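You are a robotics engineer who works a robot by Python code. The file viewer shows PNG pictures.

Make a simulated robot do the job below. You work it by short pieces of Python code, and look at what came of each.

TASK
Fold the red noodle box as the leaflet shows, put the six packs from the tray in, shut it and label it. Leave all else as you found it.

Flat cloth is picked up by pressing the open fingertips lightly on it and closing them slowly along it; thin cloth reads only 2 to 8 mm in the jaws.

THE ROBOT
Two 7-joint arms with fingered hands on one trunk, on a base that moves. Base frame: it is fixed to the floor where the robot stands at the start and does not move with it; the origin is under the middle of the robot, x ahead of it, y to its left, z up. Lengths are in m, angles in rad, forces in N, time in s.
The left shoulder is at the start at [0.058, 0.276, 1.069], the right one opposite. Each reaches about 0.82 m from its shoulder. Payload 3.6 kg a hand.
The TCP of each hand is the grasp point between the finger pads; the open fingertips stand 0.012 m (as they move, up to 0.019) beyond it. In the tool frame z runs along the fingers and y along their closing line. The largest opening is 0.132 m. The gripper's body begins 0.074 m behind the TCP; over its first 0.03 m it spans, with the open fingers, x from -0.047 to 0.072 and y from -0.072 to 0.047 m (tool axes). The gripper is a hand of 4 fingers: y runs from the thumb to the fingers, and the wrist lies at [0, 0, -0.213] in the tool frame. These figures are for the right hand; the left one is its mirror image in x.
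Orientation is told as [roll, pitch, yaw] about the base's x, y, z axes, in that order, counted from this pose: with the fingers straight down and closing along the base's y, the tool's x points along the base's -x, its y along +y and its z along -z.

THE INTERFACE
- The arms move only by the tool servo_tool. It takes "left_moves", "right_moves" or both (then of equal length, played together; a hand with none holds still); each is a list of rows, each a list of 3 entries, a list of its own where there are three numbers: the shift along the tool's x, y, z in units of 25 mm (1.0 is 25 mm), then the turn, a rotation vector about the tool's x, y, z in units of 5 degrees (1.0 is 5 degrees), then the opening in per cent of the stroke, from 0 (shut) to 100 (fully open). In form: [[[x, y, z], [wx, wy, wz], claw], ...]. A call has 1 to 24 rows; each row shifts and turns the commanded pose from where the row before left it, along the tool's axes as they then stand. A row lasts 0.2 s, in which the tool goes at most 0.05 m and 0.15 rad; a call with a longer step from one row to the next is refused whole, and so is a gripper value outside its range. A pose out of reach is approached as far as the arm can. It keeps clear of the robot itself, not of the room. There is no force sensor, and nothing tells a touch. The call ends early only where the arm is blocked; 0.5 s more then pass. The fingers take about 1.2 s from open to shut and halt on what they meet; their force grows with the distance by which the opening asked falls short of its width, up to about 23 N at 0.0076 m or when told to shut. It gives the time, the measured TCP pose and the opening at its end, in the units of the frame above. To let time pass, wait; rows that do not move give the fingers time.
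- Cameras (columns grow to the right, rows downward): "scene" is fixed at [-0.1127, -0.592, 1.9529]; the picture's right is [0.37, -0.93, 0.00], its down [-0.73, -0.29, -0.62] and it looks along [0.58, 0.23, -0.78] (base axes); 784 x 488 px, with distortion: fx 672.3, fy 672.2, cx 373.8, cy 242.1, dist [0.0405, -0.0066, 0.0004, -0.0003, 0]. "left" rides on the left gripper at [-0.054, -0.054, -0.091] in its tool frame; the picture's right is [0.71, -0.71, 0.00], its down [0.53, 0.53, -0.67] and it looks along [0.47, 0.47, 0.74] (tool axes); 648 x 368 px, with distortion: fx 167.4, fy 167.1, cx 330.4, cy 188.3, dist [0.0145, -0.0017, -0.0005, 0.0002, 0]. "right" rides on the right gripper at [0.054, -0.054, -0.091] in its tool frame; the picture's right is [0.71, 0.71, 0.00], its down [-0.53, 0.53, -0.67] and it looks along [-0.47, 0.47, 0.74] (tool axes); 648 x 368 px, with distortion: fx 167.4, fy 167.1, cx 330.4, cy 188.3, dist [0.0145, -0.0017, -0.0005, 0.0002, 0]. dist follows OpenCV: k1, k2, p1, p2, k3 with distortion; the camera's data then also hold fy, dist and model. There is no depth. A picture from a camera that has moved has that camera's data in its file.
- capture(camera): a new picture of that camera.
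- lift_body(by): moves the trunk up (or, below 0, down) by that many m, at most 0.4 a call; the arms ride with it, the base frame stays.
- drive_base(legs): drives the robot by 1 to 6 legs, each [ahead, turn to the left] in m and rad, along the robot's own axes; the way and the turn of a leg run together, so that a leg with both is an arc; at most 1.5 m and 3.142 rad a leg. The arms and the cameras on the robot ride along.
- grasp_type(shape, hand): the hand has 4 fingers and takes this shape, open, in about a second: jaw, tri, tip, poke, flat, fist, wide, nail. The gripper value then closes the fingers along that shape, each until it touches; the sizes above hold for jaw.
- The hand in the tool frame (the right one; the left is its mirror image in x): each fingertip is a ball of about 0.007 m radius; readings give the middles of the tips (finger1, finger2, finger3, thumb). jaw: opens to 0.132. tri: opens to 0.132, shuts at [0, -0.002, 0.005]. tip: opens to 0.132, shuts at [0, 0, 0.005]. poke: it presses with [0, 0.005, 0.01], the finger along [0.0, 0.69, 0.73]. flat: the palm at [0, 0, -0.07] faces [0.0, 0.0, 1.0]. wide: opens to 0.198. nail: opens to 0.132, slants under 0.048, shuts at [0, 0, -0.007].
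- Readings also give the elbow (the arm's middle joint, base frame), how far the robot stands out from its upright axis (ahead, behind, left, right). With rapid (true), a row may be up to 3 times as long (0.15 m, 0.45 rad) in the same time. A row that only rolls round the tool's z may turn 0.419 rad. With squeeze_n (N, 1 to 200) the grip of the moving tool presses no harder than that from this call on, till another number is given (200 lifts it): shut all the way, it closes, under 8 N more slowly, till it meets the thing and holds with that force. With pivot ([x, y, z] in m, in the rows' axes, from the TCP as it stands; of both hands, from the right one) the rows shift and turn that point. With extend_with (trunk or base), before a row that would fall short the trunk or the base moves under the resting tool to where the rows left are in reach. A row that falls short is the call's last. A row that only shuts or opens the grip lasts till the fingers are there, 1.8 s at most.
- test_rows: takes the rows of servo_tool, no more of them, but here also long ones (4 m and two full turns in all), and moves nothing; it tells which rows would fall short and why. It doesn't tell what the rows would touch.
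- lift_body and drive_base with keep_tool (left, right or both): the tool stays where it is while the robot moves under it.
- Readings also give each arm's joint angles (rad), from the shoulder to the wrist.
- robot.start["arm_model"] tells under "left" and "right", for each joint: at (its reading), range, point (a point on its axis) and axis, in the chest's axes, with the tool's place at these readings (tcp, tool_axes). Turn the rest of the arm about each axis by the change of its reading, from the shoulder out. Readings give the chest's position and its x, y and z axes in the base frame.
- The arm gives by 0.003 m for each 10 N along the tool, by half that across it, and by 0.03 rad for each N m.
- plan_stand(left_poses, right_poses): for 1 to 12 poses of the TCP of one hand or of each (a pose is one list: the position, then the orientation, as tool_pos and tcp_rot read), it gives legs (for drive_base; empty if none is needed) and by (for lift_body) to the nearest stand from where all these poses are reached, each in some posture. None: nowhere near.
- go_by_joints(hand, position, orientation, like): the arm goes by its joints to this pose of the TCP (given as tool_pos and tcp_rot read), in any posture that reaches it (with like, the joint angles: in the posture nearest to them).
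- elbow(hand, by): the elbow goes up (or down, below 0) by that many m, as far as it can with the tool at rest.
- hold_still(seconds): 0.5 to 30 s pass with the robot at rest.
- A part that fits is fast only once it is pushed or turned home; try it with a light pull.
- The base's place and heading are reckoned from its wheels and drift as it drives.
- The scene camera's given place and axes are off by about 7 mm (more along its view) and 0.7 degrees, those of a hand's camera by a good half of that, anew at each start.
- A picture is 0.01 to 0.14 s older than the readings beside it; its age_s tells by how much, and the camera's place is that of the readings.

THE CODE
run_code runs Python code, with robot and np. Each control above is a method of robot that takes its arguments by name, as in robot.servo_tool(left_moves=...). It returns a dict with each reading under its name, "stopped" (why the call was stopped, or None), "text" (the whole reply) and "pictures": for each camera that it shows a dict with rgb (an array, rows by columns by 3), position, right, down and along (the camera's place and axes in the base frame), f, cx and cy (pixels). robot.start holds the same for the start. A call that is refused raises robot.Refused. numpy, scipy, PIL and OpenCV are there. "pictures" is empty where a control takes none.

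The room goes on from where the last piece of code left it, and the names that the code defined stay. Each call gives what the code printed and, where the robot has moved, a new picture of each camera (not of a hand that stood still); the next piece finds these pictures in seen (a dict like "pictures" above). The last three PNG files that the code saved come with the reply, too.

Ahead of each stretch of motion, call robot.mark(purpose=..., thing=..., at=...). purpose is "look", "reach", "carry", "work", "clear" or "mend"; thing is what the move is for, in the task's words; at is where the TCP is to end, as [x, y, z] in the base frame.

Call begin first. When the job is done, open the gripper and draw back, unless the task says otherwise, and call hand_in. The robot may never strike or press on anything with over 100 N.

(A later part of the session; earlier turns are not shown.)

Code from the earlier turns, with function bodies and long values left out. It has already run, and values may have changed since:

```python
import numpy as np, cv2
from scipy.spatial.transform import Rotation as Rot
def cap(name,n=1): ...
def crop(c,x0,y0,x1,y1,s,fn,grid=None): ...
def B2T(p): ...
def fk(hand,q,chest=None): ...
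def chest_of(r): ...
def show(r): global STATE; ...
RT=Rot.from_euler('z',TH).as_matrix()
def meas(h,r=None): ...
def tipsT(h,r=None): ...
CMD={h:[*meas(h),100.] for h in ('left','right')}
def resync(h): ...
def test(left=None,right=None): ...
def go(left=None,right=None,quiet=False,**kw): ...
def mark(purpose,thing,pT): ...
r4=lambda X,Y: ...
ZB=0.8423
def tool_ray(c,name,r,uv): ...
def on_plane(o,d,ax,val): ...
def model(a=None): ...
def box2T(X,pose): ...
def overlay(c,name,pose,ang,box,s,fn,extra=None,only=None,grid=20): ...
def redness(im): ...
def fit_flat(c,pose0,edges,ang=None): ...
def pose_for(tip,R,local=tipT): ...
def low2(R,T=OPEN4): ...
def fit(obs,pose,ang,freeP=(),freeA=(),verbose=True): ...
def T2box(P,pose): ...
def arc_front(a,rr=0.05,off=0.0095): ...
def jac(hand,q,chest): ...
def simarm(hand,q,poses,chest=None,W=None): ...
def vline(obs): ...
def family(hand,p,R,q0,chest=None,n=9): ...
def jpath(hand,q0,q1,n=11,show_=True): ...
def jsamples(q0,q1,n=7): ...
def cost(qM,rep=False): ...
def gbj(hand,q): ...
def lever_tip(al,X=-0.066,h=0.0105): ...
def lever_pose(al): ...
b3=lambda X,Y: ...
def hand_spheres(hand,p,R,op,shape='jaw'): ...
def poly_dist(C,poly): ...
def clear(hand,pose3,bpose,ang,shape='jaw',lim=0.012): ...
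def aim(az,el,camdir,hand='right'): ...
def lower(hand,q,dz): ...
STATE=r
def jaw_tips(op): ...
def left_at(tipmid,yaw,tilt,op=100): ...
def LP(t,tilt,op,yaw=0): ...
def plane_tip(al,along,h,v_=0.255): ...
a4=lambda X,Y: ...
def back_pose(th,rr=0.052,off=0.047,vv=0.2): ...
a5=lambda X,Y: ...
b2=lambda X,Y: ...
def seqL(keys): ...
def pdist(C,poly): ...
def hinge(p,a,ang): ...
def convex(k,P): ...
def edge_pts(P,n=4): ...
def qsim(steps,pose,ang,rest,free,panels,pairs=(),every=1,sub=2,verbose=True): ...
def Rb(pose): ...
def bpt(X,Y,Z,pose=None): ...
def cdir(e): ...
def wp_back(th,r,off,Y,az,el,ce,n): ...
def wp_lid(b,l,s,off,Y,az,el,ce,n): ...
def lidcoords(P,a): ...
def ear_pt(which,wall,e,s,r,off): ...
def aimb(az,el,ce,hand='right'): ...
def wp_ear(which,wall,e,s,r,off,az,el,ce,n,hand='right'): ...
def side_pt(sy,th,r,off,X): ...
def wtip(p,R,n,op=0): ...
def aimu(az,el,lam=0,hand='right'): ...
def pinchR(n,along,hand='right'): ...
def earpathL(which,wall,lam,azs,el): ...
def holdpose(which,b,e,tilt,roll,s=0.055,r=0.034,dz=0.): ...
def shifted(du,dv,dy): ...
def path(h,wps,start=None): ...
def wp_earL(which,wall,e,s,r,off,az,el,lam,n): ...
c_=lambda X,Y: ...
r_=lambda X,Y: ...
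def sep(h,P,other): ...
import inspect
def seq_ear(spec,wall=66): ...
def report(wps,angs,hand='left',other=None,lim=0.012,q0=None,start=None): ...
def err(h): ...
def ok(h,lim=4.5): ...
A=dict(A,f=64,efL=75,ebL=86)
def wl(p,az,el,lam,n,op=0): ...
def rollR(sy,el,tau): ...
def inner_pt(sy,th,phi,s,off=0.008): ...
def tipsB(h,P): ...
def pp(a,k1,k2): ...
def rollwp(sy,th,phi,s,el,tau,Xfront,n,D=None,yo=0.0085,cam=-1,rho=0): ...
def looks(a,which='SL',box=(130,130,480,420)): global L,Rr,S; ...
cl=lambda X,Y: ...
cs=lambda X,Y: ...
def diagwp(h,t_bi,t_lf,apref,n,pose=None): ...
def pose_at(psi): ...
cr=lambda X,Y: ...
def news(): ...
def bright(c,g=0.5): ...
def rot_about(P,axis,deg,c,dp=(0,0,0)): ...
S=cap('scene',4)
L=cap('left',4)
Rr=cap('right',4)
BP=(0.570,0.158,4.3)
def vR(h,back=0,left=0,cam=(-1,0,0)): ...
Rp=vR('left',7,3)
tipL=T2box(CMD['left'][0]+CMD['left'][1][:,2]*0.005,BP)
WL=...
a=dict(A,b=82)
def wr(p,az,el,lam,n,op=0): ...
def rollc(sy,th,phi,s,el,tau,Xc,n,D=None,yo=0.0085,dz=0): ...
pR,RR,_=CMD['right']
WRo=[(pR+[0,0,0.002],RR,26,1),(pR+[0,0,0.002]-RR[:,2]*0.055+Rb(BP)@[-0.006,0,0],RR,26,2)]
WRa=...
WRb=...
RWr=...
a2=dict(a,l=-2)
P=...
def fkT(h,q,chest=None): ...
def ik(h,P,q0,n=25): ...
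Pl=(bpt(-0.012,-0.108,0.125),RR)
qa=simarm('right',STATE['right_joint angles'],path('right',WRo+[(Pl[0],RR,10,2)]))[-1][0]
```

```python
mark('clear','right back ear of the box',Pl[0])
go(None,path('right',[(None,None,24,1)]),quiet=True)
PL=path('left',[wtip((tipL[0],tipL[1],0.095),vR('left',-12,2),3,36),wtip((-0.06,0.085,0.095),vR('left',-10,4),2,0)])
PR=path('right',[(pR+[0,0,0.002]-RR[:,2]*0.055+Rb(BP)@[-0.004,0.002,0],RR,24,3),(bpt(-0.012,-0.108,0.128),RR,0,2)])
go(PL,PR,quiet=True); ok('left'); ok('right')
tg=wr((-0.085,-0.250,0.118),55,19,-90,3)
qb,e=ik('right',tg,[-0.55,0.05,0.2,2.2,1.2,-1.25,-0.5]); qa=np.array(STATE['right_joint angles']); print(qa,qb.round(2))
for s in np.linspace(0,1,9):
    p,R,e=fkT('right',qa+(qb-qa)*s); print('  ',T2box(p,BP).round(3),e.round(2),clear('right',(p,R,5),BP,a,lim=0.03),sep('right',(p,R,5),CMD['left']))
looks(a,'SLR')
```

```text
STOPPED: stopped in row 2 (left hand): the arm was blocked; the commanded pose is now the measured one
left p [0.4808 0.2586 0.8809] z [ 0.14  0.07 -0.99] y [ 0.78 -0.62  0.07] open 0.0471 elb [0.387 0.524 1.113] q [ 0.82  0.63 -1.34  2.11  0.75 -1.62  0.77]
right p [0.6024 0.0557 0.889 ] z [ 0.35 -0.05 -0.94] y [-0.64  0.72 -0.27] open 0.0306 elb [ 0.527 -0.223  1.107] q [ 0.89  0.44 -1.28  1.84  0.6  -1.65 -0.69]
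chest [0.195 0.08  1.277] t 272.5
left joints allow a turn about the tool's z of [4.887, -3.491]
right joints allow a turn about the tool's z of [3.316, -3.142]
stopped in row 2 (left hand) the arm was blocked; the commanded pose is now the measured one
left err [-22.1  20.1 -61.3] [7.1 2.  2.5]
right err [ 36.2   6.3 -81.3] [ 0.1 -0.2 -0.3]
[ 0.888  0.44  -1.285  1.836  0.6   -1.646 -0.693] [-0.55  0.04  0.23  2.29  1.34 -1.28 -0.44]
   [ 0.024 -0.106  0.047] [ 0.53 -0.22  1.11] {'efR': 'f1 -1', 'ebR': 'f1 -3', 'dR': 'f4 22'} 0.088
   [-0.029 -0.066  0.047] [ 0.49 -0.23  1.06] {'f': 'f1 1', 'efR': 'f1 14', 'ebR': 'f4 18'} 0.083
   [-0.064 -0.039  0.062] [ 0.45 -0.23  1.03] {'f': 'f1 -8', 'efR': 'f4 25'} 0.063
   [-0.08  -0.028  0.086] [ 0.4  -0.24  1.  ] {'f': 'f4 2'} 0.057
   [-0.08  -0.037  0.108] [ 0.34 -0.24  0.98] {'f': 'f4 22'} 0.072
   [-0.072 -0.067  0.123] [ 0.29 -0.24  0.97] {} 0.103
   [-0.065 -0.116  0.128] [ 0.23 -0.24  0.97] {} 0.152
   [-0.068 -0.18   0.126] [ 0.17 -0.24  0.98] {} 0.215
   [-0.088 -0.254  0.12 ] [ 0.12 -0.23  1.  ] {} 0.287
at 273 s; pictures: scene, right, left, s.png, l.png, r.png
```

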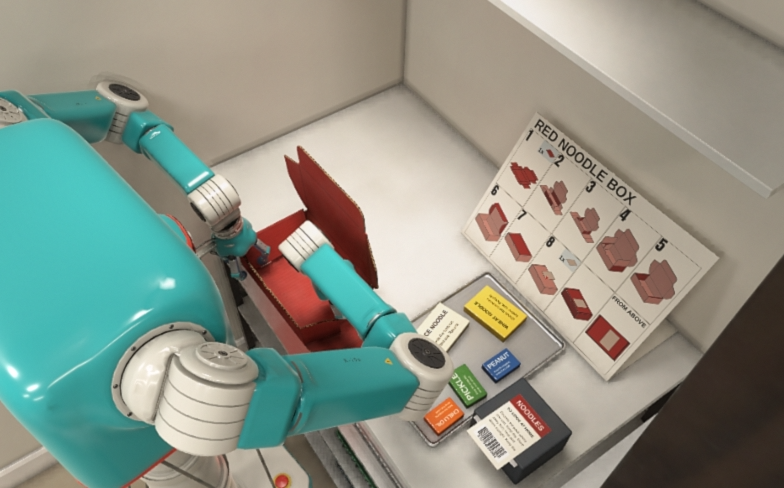

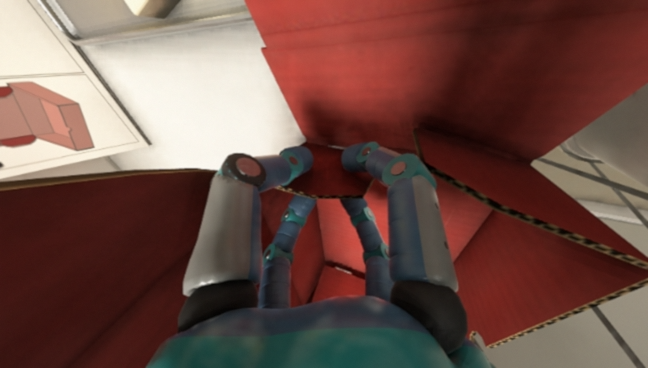

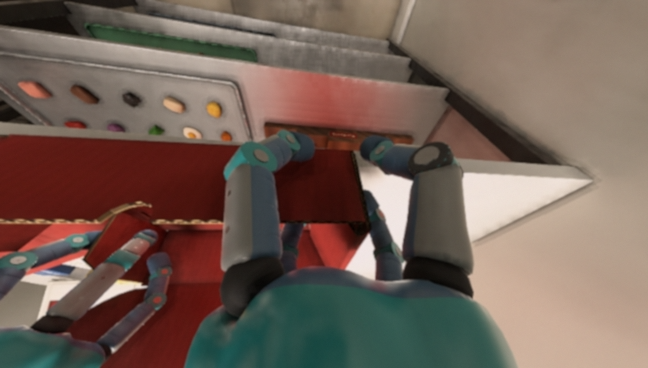

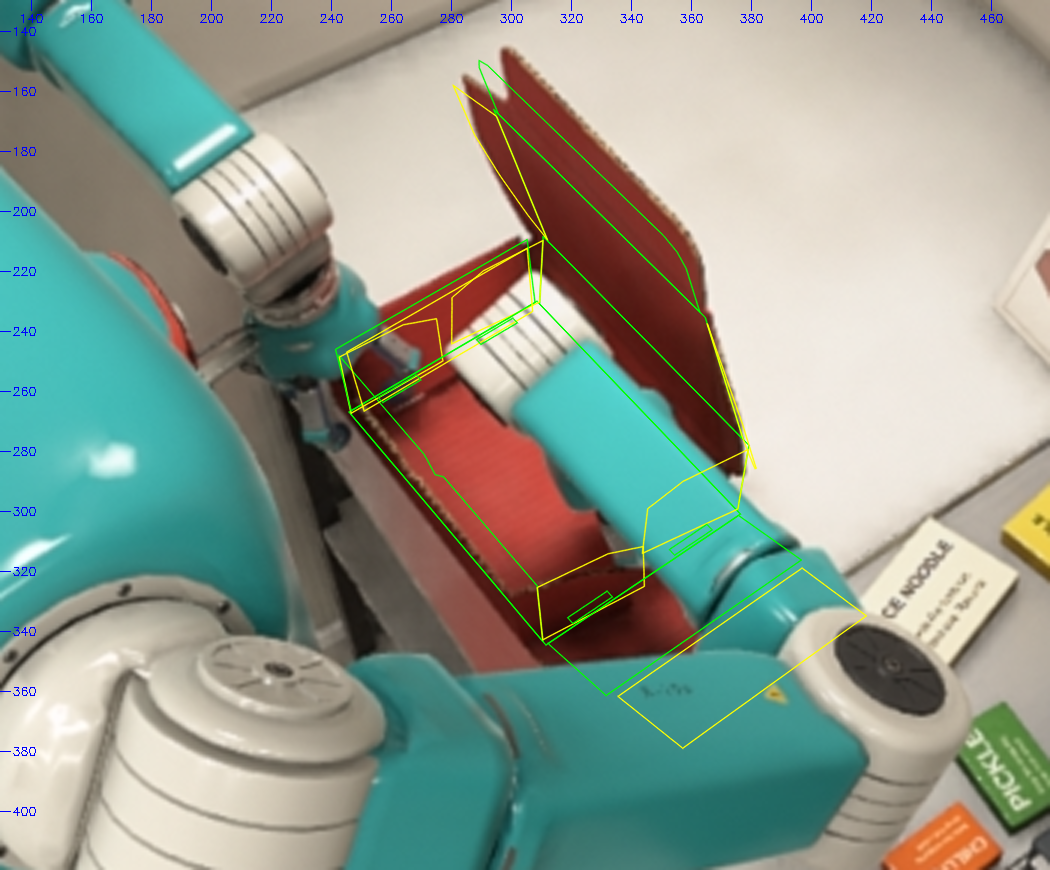

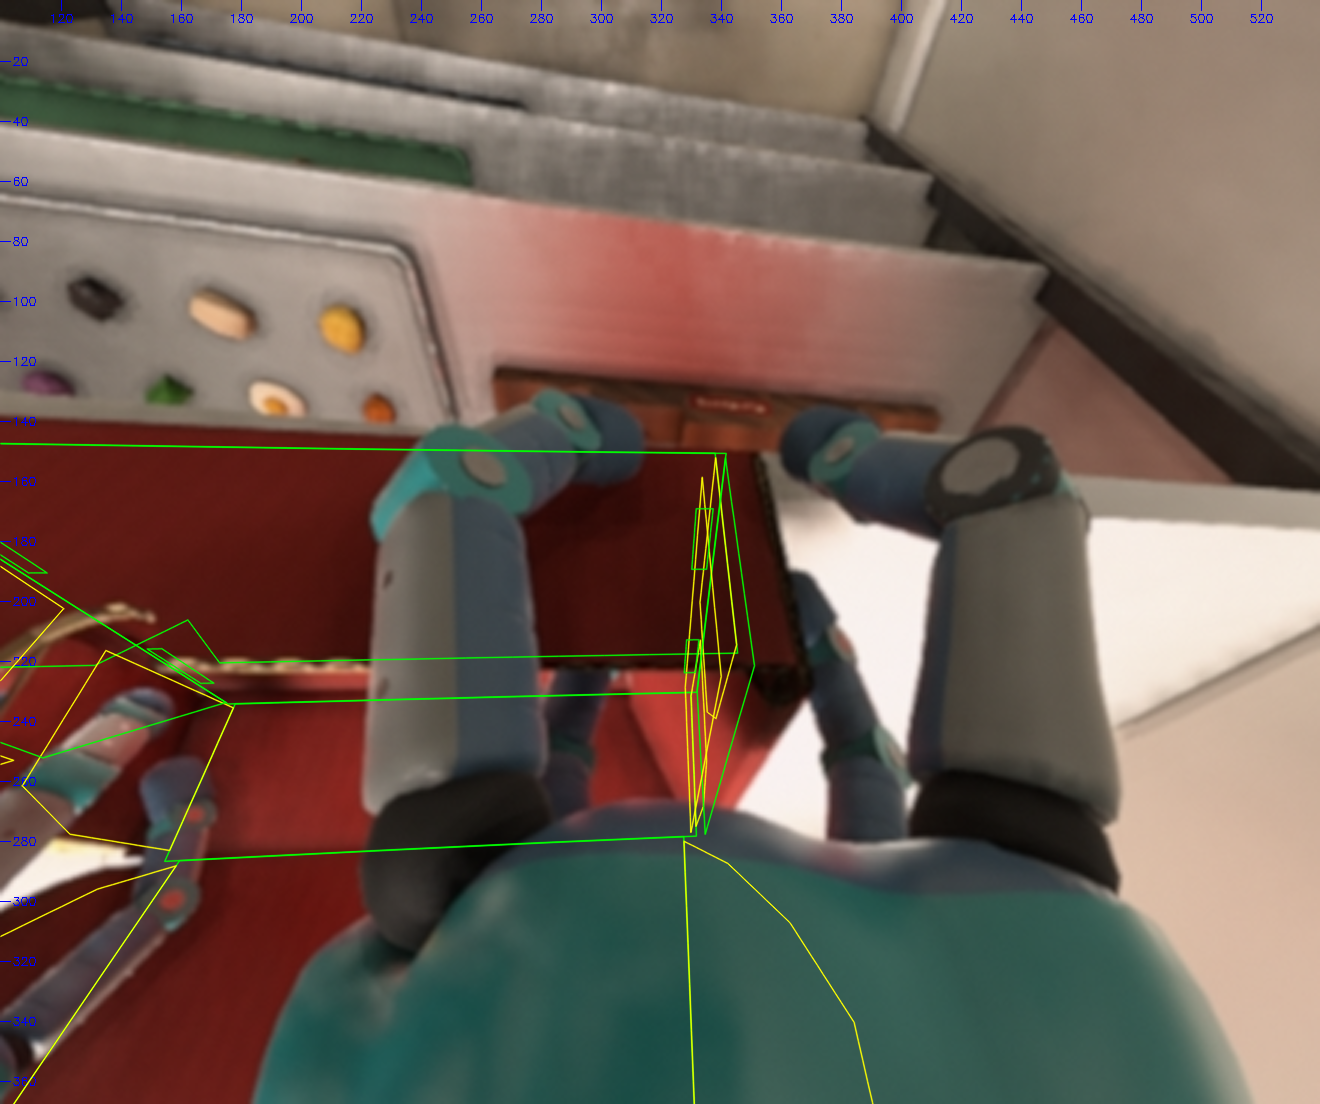

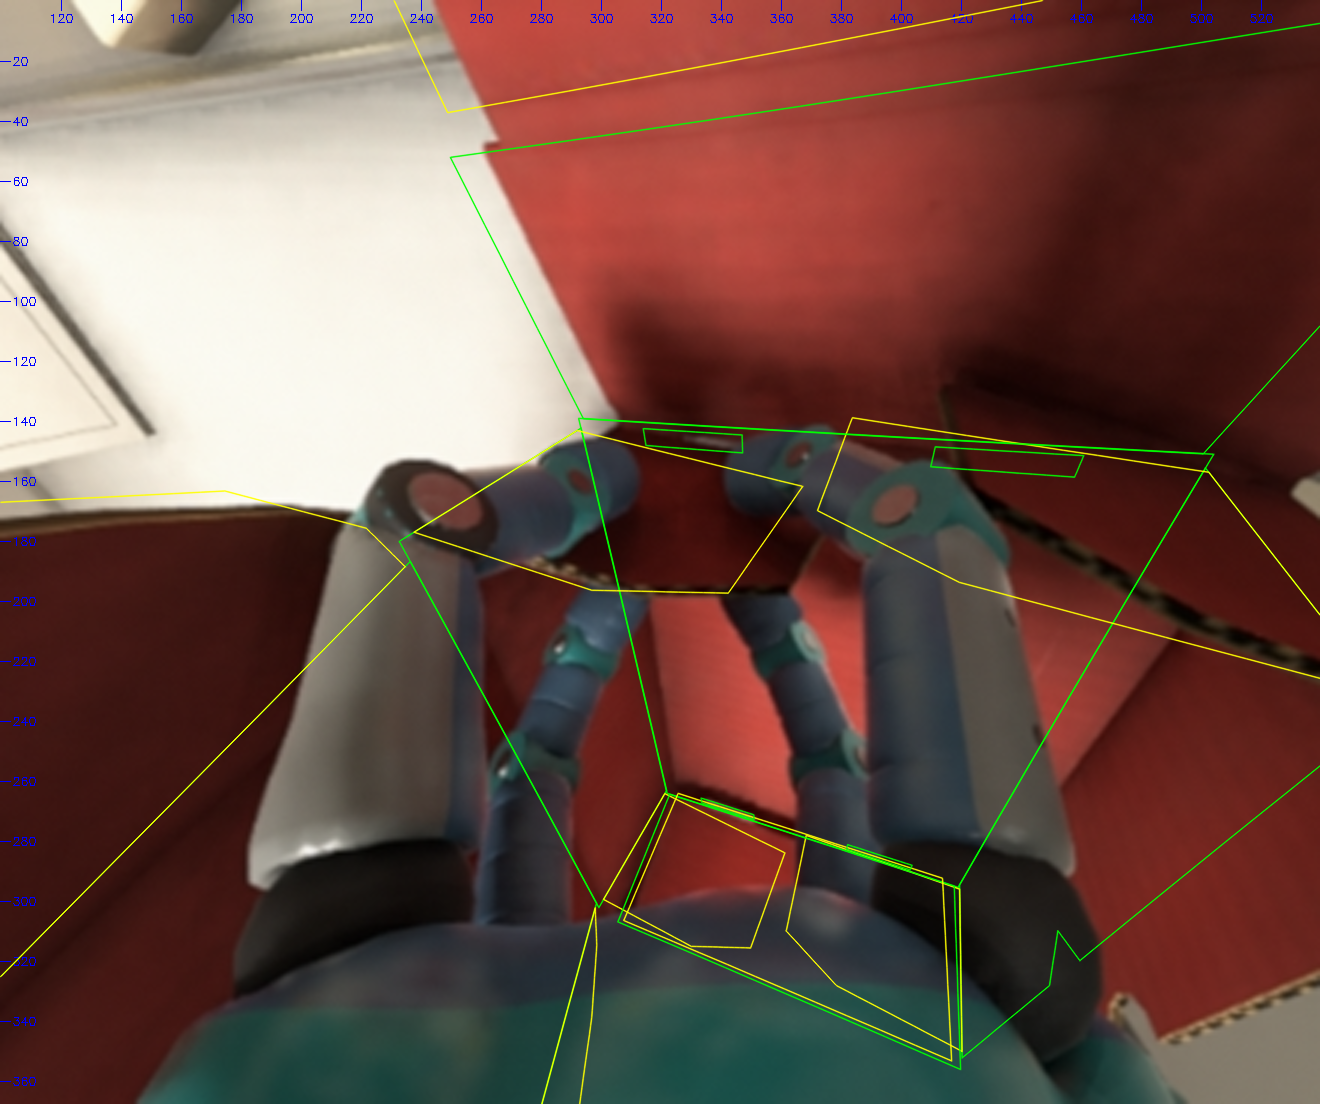

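```python
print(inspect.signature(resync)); 
for h in ('left','right'):
    p,R=meas(h); CMD[h]=[p.copy(),R.copy(),36. if h=='left' else 24.]
S43,L43,R43=S,L,Rr
q=np.array(STATE['left_joint angles'])
def swivel(h,q,steps,d=0.05):
    out=[]; q=np.array(q,float); ch=chest_of(STATE); p0,R0,_=fkT(h,q); prev=None
    for i in range(abs(steps)):
        J=jac(h,q,ch)[0]; n=np.linalg.svd(J)[2][-1]
        if prev is None: n*=np.sign(n[2])*np.sign(steps)
        elif n@prev<0: n=-n
        prev=n; q,e=simarm(h,q+d*n,[(p0,R0,0)])[-1]; out.append((q,e))
    return out
for qq,e in swivel('left',q,16,0.1)[1::2]: print(qq.round(2),e.round(3))
obs=[(L,'left','f',6,cl(757,452)),(L,'left','f',('e',6),cl(100,424)),(L,'left','f',('e',6),cl(420,437)),(L,'left','f',('e',4),cl(300,666)),(L,'left','f',('e',4),cl(680,668)),(L,'left','oL',1,cl(806,672)),
     (S,'scene','dL',4,cs(463,75)),(S,'scene','oL',2,cs(519,238)),(S,'scene','f',('e',1),cs(480,558)),(S,'scene','f',('e',4),cs(400,460)),(Rr,'right','base',1,cr(620,422)),(Rr,'right','base',0,cr(1292,492))]
p5,a=fit(obs,list(BP)+[0,0],dict(A,oL=88,iL=162,b=78),(0,1,2),('f','b','oL'))
print(T2box(tipsT('left'),p5[:3]).round(3),T2box(tipsT('right'),p5[:3]).round(3))
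overlay(S,'scene',p5,a,(130,130,480,420),3,'s.png'); overlay(Rr,'right',p5,a,(100,0,540,368),3,'r.png')
```

```text
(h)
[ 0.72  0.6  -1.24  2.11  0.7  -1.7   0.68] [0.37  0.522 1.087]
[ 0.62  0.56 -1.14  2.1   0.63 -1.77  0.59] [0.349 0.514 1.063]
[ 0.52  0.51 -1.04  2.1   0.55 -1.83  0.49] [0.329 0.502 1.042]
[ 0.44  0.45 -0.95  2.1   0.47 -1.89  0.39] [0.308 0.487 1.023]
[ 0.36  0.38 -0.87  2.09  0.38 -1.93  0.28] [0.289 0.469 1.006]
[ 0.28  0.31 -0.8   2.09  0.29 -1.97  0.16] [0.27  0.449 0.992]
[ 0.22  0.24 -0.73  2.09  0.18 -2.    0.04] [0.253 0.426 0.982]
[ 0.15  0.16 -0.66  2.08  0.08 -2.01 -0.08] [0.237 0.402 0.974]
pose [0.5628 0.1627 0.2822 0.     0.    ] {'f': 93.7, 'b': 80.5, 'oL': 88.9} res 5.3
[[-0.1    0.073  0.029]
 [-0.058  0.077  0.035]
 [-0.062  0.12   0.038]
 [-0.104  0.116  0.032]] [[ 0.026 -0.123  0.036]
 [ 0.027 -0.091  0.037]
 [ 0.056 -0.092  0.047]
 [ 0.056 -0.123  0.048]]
at 273 s; pictures: s.png, r.png
```

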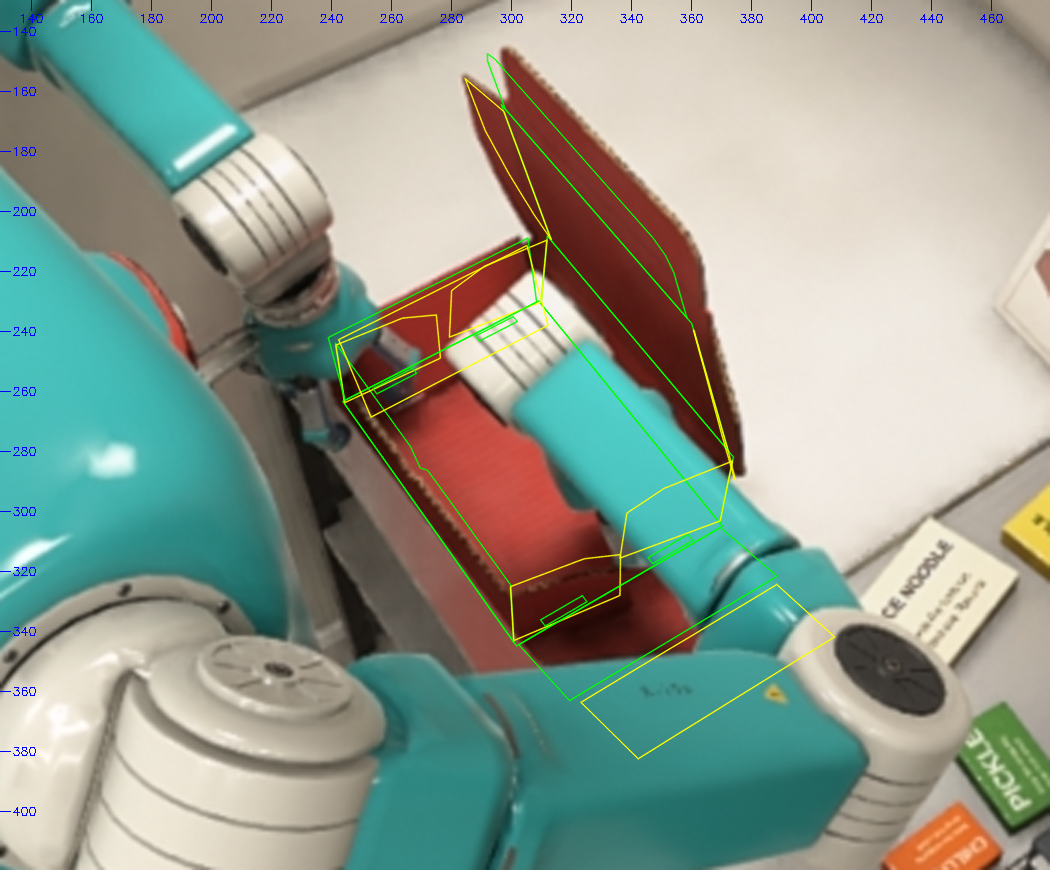

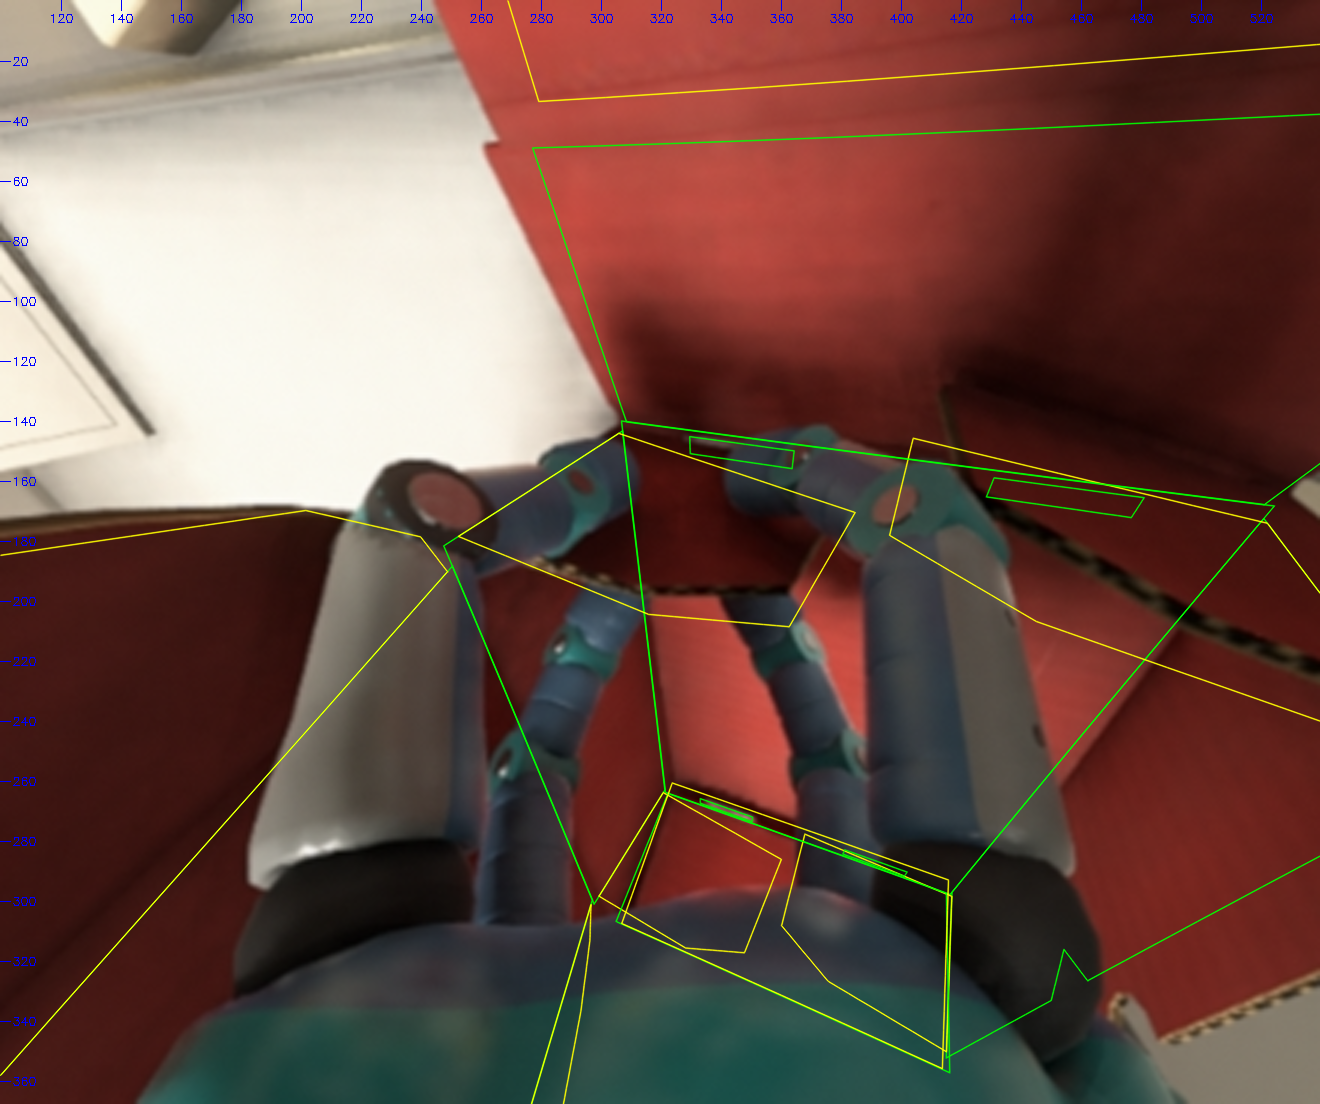

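```python
_b2T=box2T
def box2T(P,pose):
    if len(pose)<6: return _b2T(P,pose)
    R=Rot.from_euler('xyz',[pose[5],pose[3],pose[2]],degrees=True).as_matrix()
    return np.asarray(P,float)@R.T+[pose[0],pose[1],ZB+pose[4]]
print(_b2T([0.01,0.02,0.03],BP),box2T([0.01,0.02,0.03],list(BP)+[0,0,0]))
obs2=obs+[(S,'scene','t',6,cs(505,48)),(Rr,'right','oR',2,cr(485,145))]
p6,a=fit(obs2,list(BP)+[0,0,0],dict(A,oL=88,iL=162,b=78),(0,1,2,3,4,5),('f','b','oL','oR','l'))
p6,a=fit(obs+[(Rr,'right','oR',2,cr(485,145))],list(BP)+[0,0,0],dict(A,oL=88,iL=162,b=78),(0,1,2,3,4,5),('f','b','oL','oR'))
print((box2T(model(a)['base'],p6)-[0,0,ZB]).round(4))
overlay(S,'scene',p6,a,(130,130,480,420),3,'s.png'); overlay(Rr,'right',p6,a,(100,0,540,368),3,'r.png'); overlay(L,'left',p6,a,(100,0,540,368),3,'l.png')
```

```text
[0.57847228 0.17869349 0.8723    ] [0.57847228 0.17869349 0.8723    ]
pose [ 0.5603  0.16    0.9797 -0.9238  0.0055  0.3637] {'f': 92.1, 'b': 100.9, 'oL': 87.9, 'oR': 27.4, 'l': -14.3} res 3.5
pose [ 0.5602  0.1601  1.04   -1.038   0.0058  0.3502] {'f': 92.1, 'b': 78.8, 'oL': 88.0, 'oR': 27.0} res 3.5
[[0.4841 0.0427 0.0037]
 [0.6404 0.0456 0.0066]
 [0.6362 0.2775 0.008 ]
 [0.4799 0.2747 0.0051]]
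at 273 s; pictures: s.png, r.png, l.png
```

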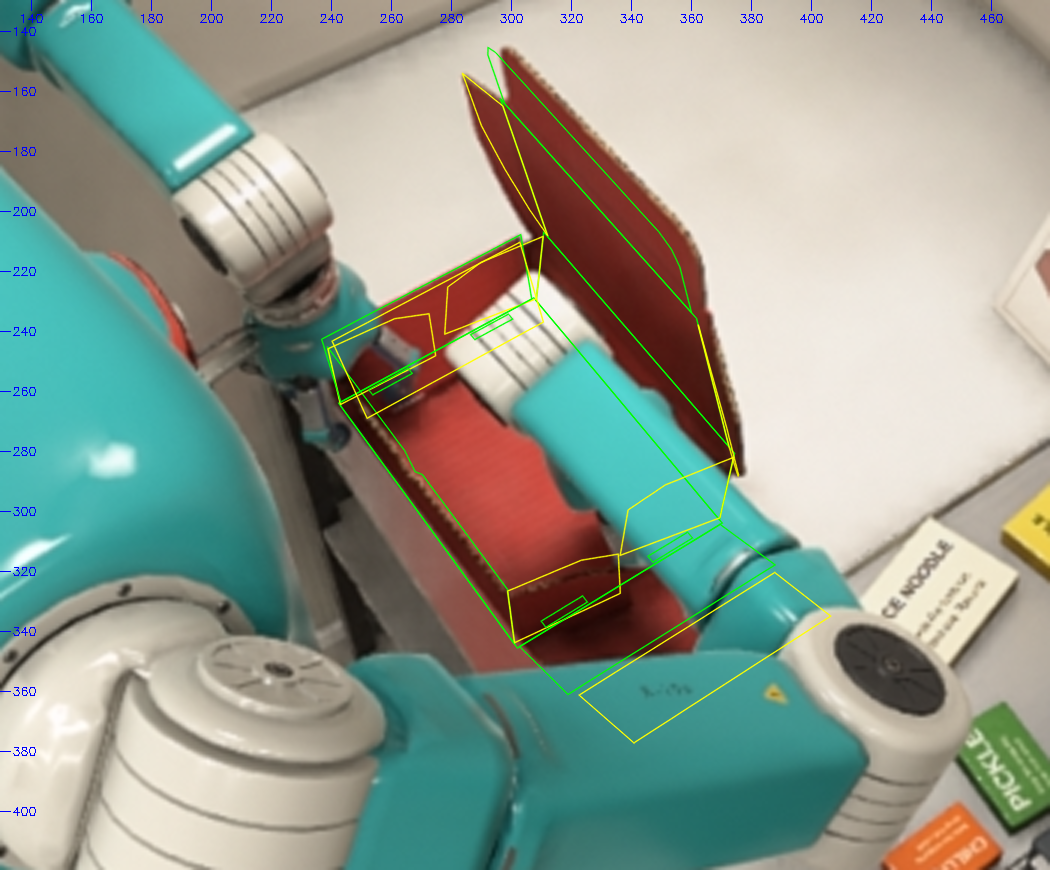

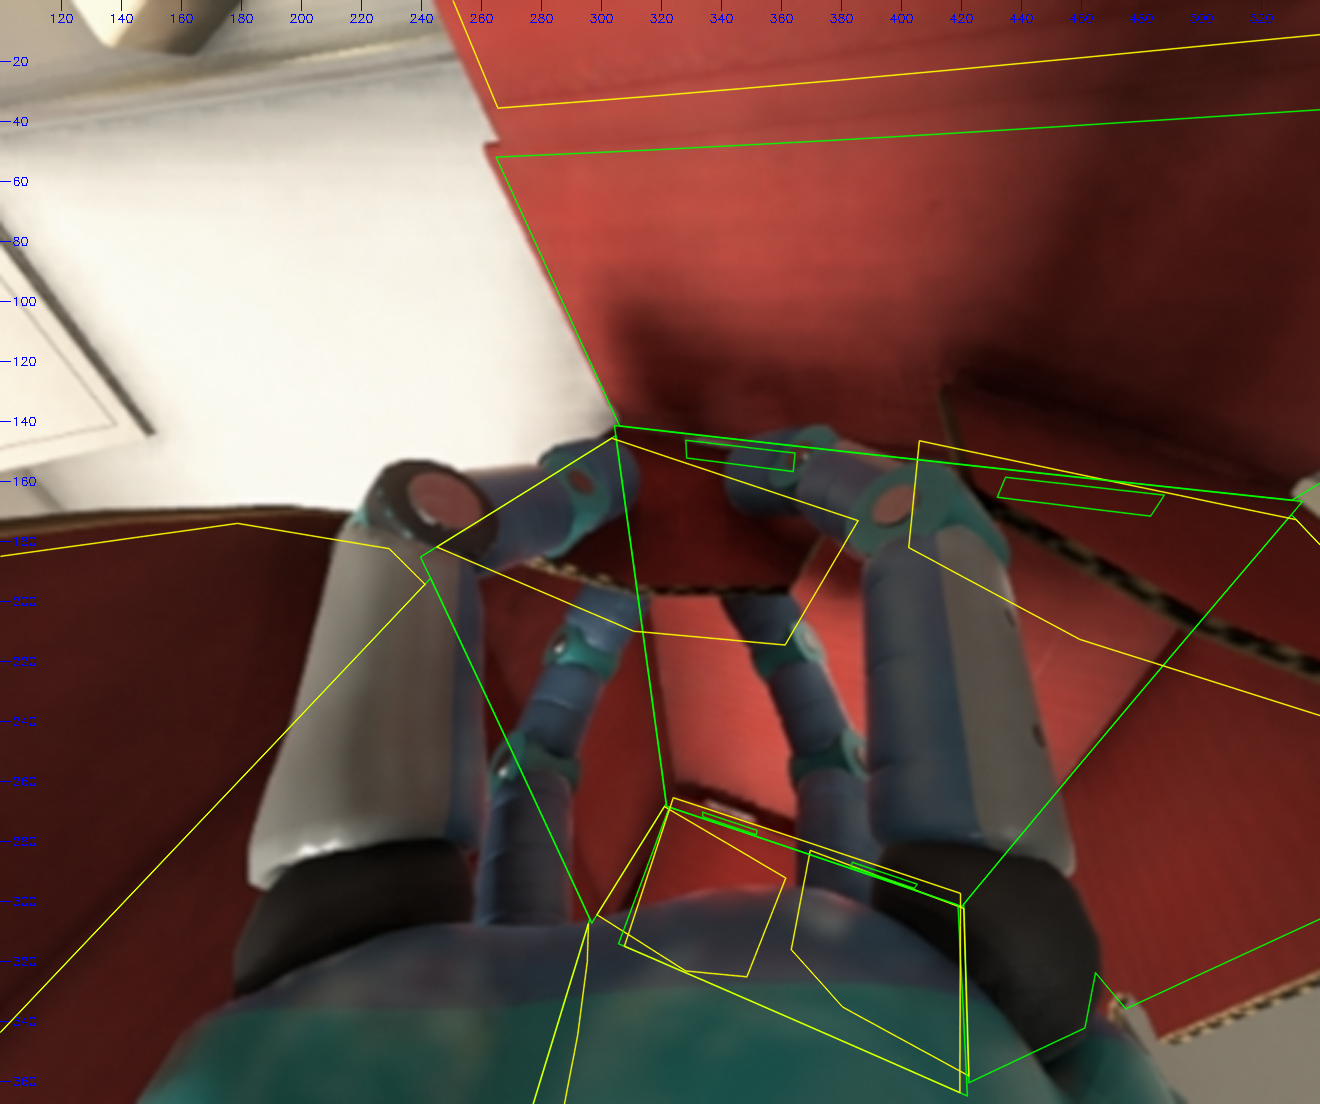

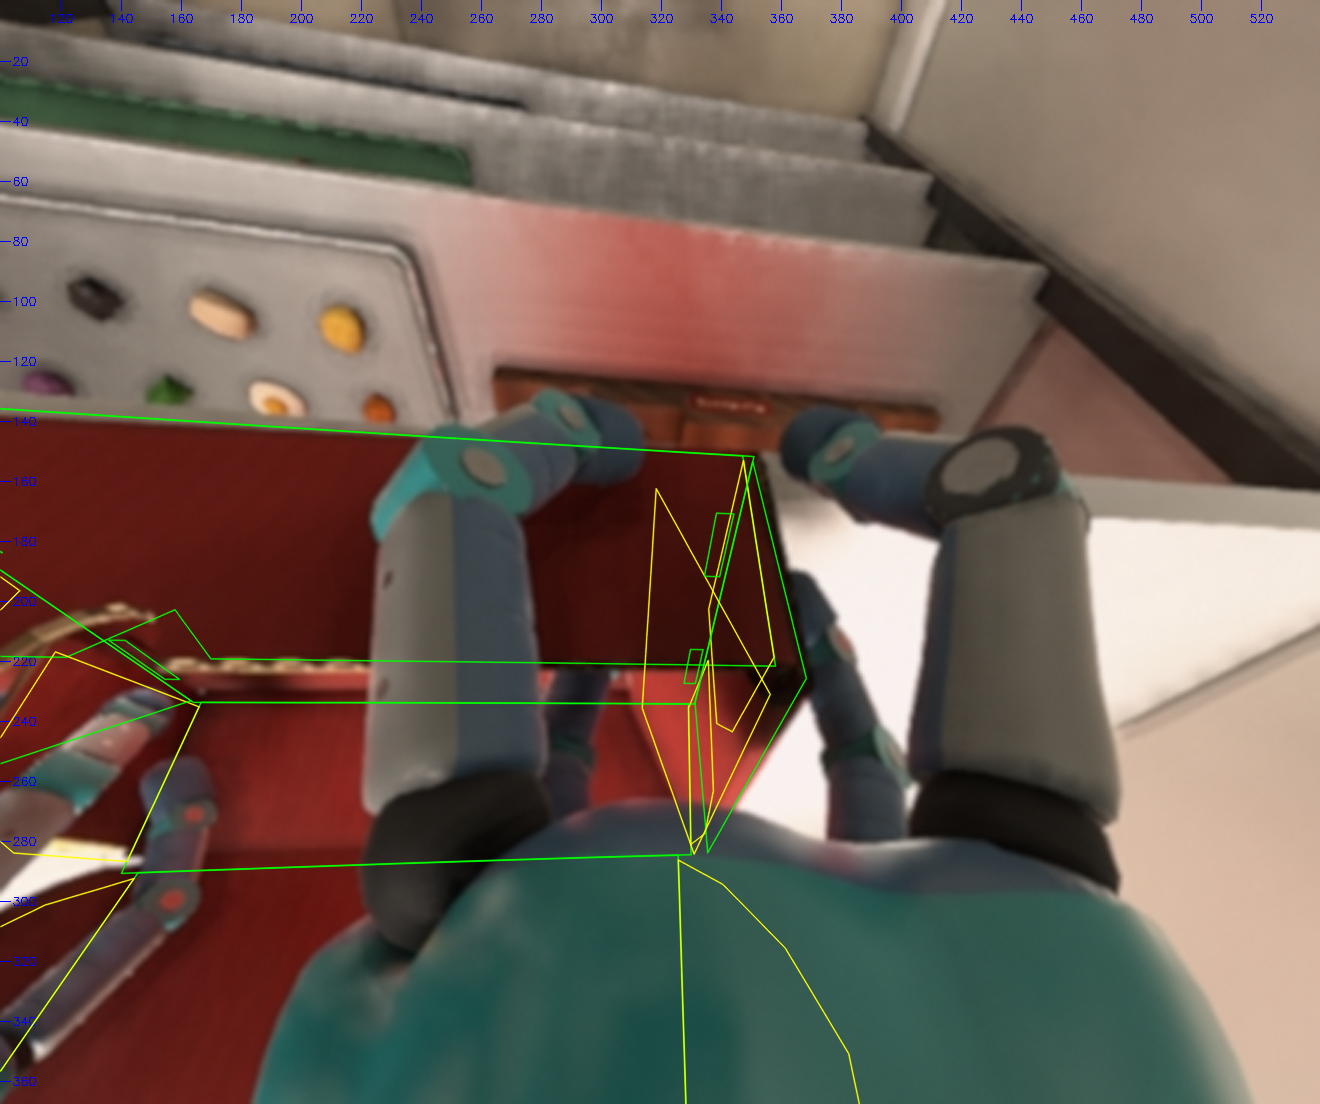

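```python
pL=CMD['left'][0]+[0,0,-0.008]
mark('mend','left inner wall of the box',pL)
r=robot.elbow(hand='left',by=-0.10); show(r)
print(err('left'),err('right'))
Rn=Rot.from_rotvec(np.radians(-4)*Rb(BP)[:,1]).as_matrix()@CMD['left'][1]
P=path('left',[(pL,Rn,36,2)]); print([ (q.round(2),e.round(3)) for q,e in simarm('left',STATE['left_joint angles'],P)], (Rb(BP).T@Rn[:,2]).round(2))
```

```text
left p [0.4794 0.2596 0.8816] z [ 0.14  0.07 -0.99] y [ 0.78 -0.62  0.07] open 0.0477 elb [0.3   0.481 1.017] q [ 0.4   0.42 -0.92  2.09  0.44 -1.91  0.34]
right p [0.6015 0.055  0.8901] z [ 0.35 -0.05 -0.94] y [-0.64  0.72 -0.27] open 0.0306 elb [ 0.526 -0.225  1.11 ] q [ 0.89  0.44 -1.28  1.84  0.6  -1.65 -0.69]
chest [0.194 0.08  1.278] t 273.8
(array([-1.47421842,  0.93631194,  0.7       ]), array([-0.29543741,  0.08744094,  0.21268163])) (array([-0.85663085, -0.69726867,  1.1       ]), array([0., 0., 0.]))
[(array([ 0.39,  0.43, -0.94,  2.09,  0.39, -1.87,  0.34]), array([0.295, 0.481, 1.016])), (array([ 0.38,  0.44, -0.96,  2.1 ,  0.35, -1.85,  0.35]), array([0.291, 0.484, 1.015]))] [ 0.22  0.06 -0.97]
at 274 s; pictures: scene
```

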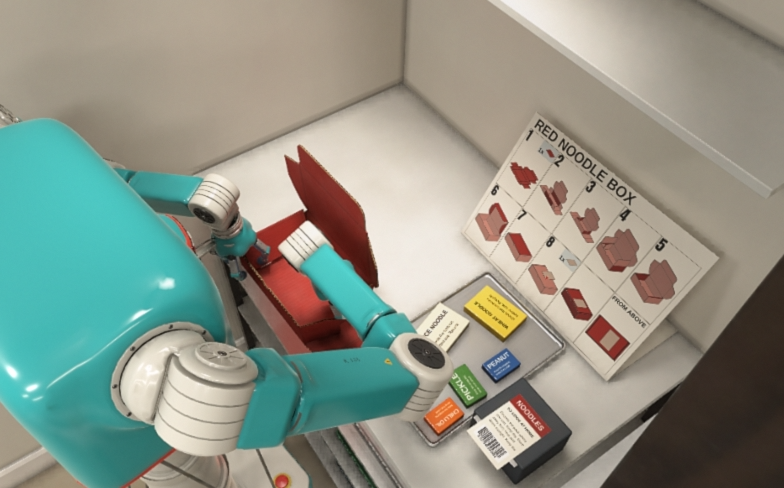

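```python
go(P,path('right',[(CMD['right'][0]+[-0.003,0.0,-0.005],None,24,2)]),quiet=True); ok('left'); ok('right')
S=cap('scene',4); L=cap('left',4); Rr=cap('right',4)
crop(L,100,100,420,300,4,'l.png',20); crop(S,220,130,430,370,4,'s.png',20); crop(Rr,200,20,620,360,3,'r.png',20); show(STATE)
```

```text
left err [-0.6  1.6 -0.3] [-0.3 -0.   0. ]
right err [-0.6 -0.5  1.9] [0. 0. 0.]
left p [0.4802 0.2603 0.8726] z [ 0.21  0.07 -0.97] y [ 0.77 -0.62  0.12] open 0.0473 elb [0.289 0.485 1.014] q [ 0.38  0.44 -0.96  2.11  0.35 -1.84  0.35]
right p [0.5987 0.0552 0.8859] z [ 0.35 -0.05 -0.94] y [-0.64  0.72 -0.27] open 0.0306 elb [ 0.526 -0.222  1.106] q [ 0.88  0.44 -1.29  1.83  0.59 -1.64 -0.69]
chest [0.194 0.08  1.278] t 274.7
left joints allow a turn about the tool's z of [4.887, -2.269]
right joints allow a turn about the tool's z of [3.316, -3.142]
at 275 s; pictures: scene, right, left, l.png, s.png, r.png
```

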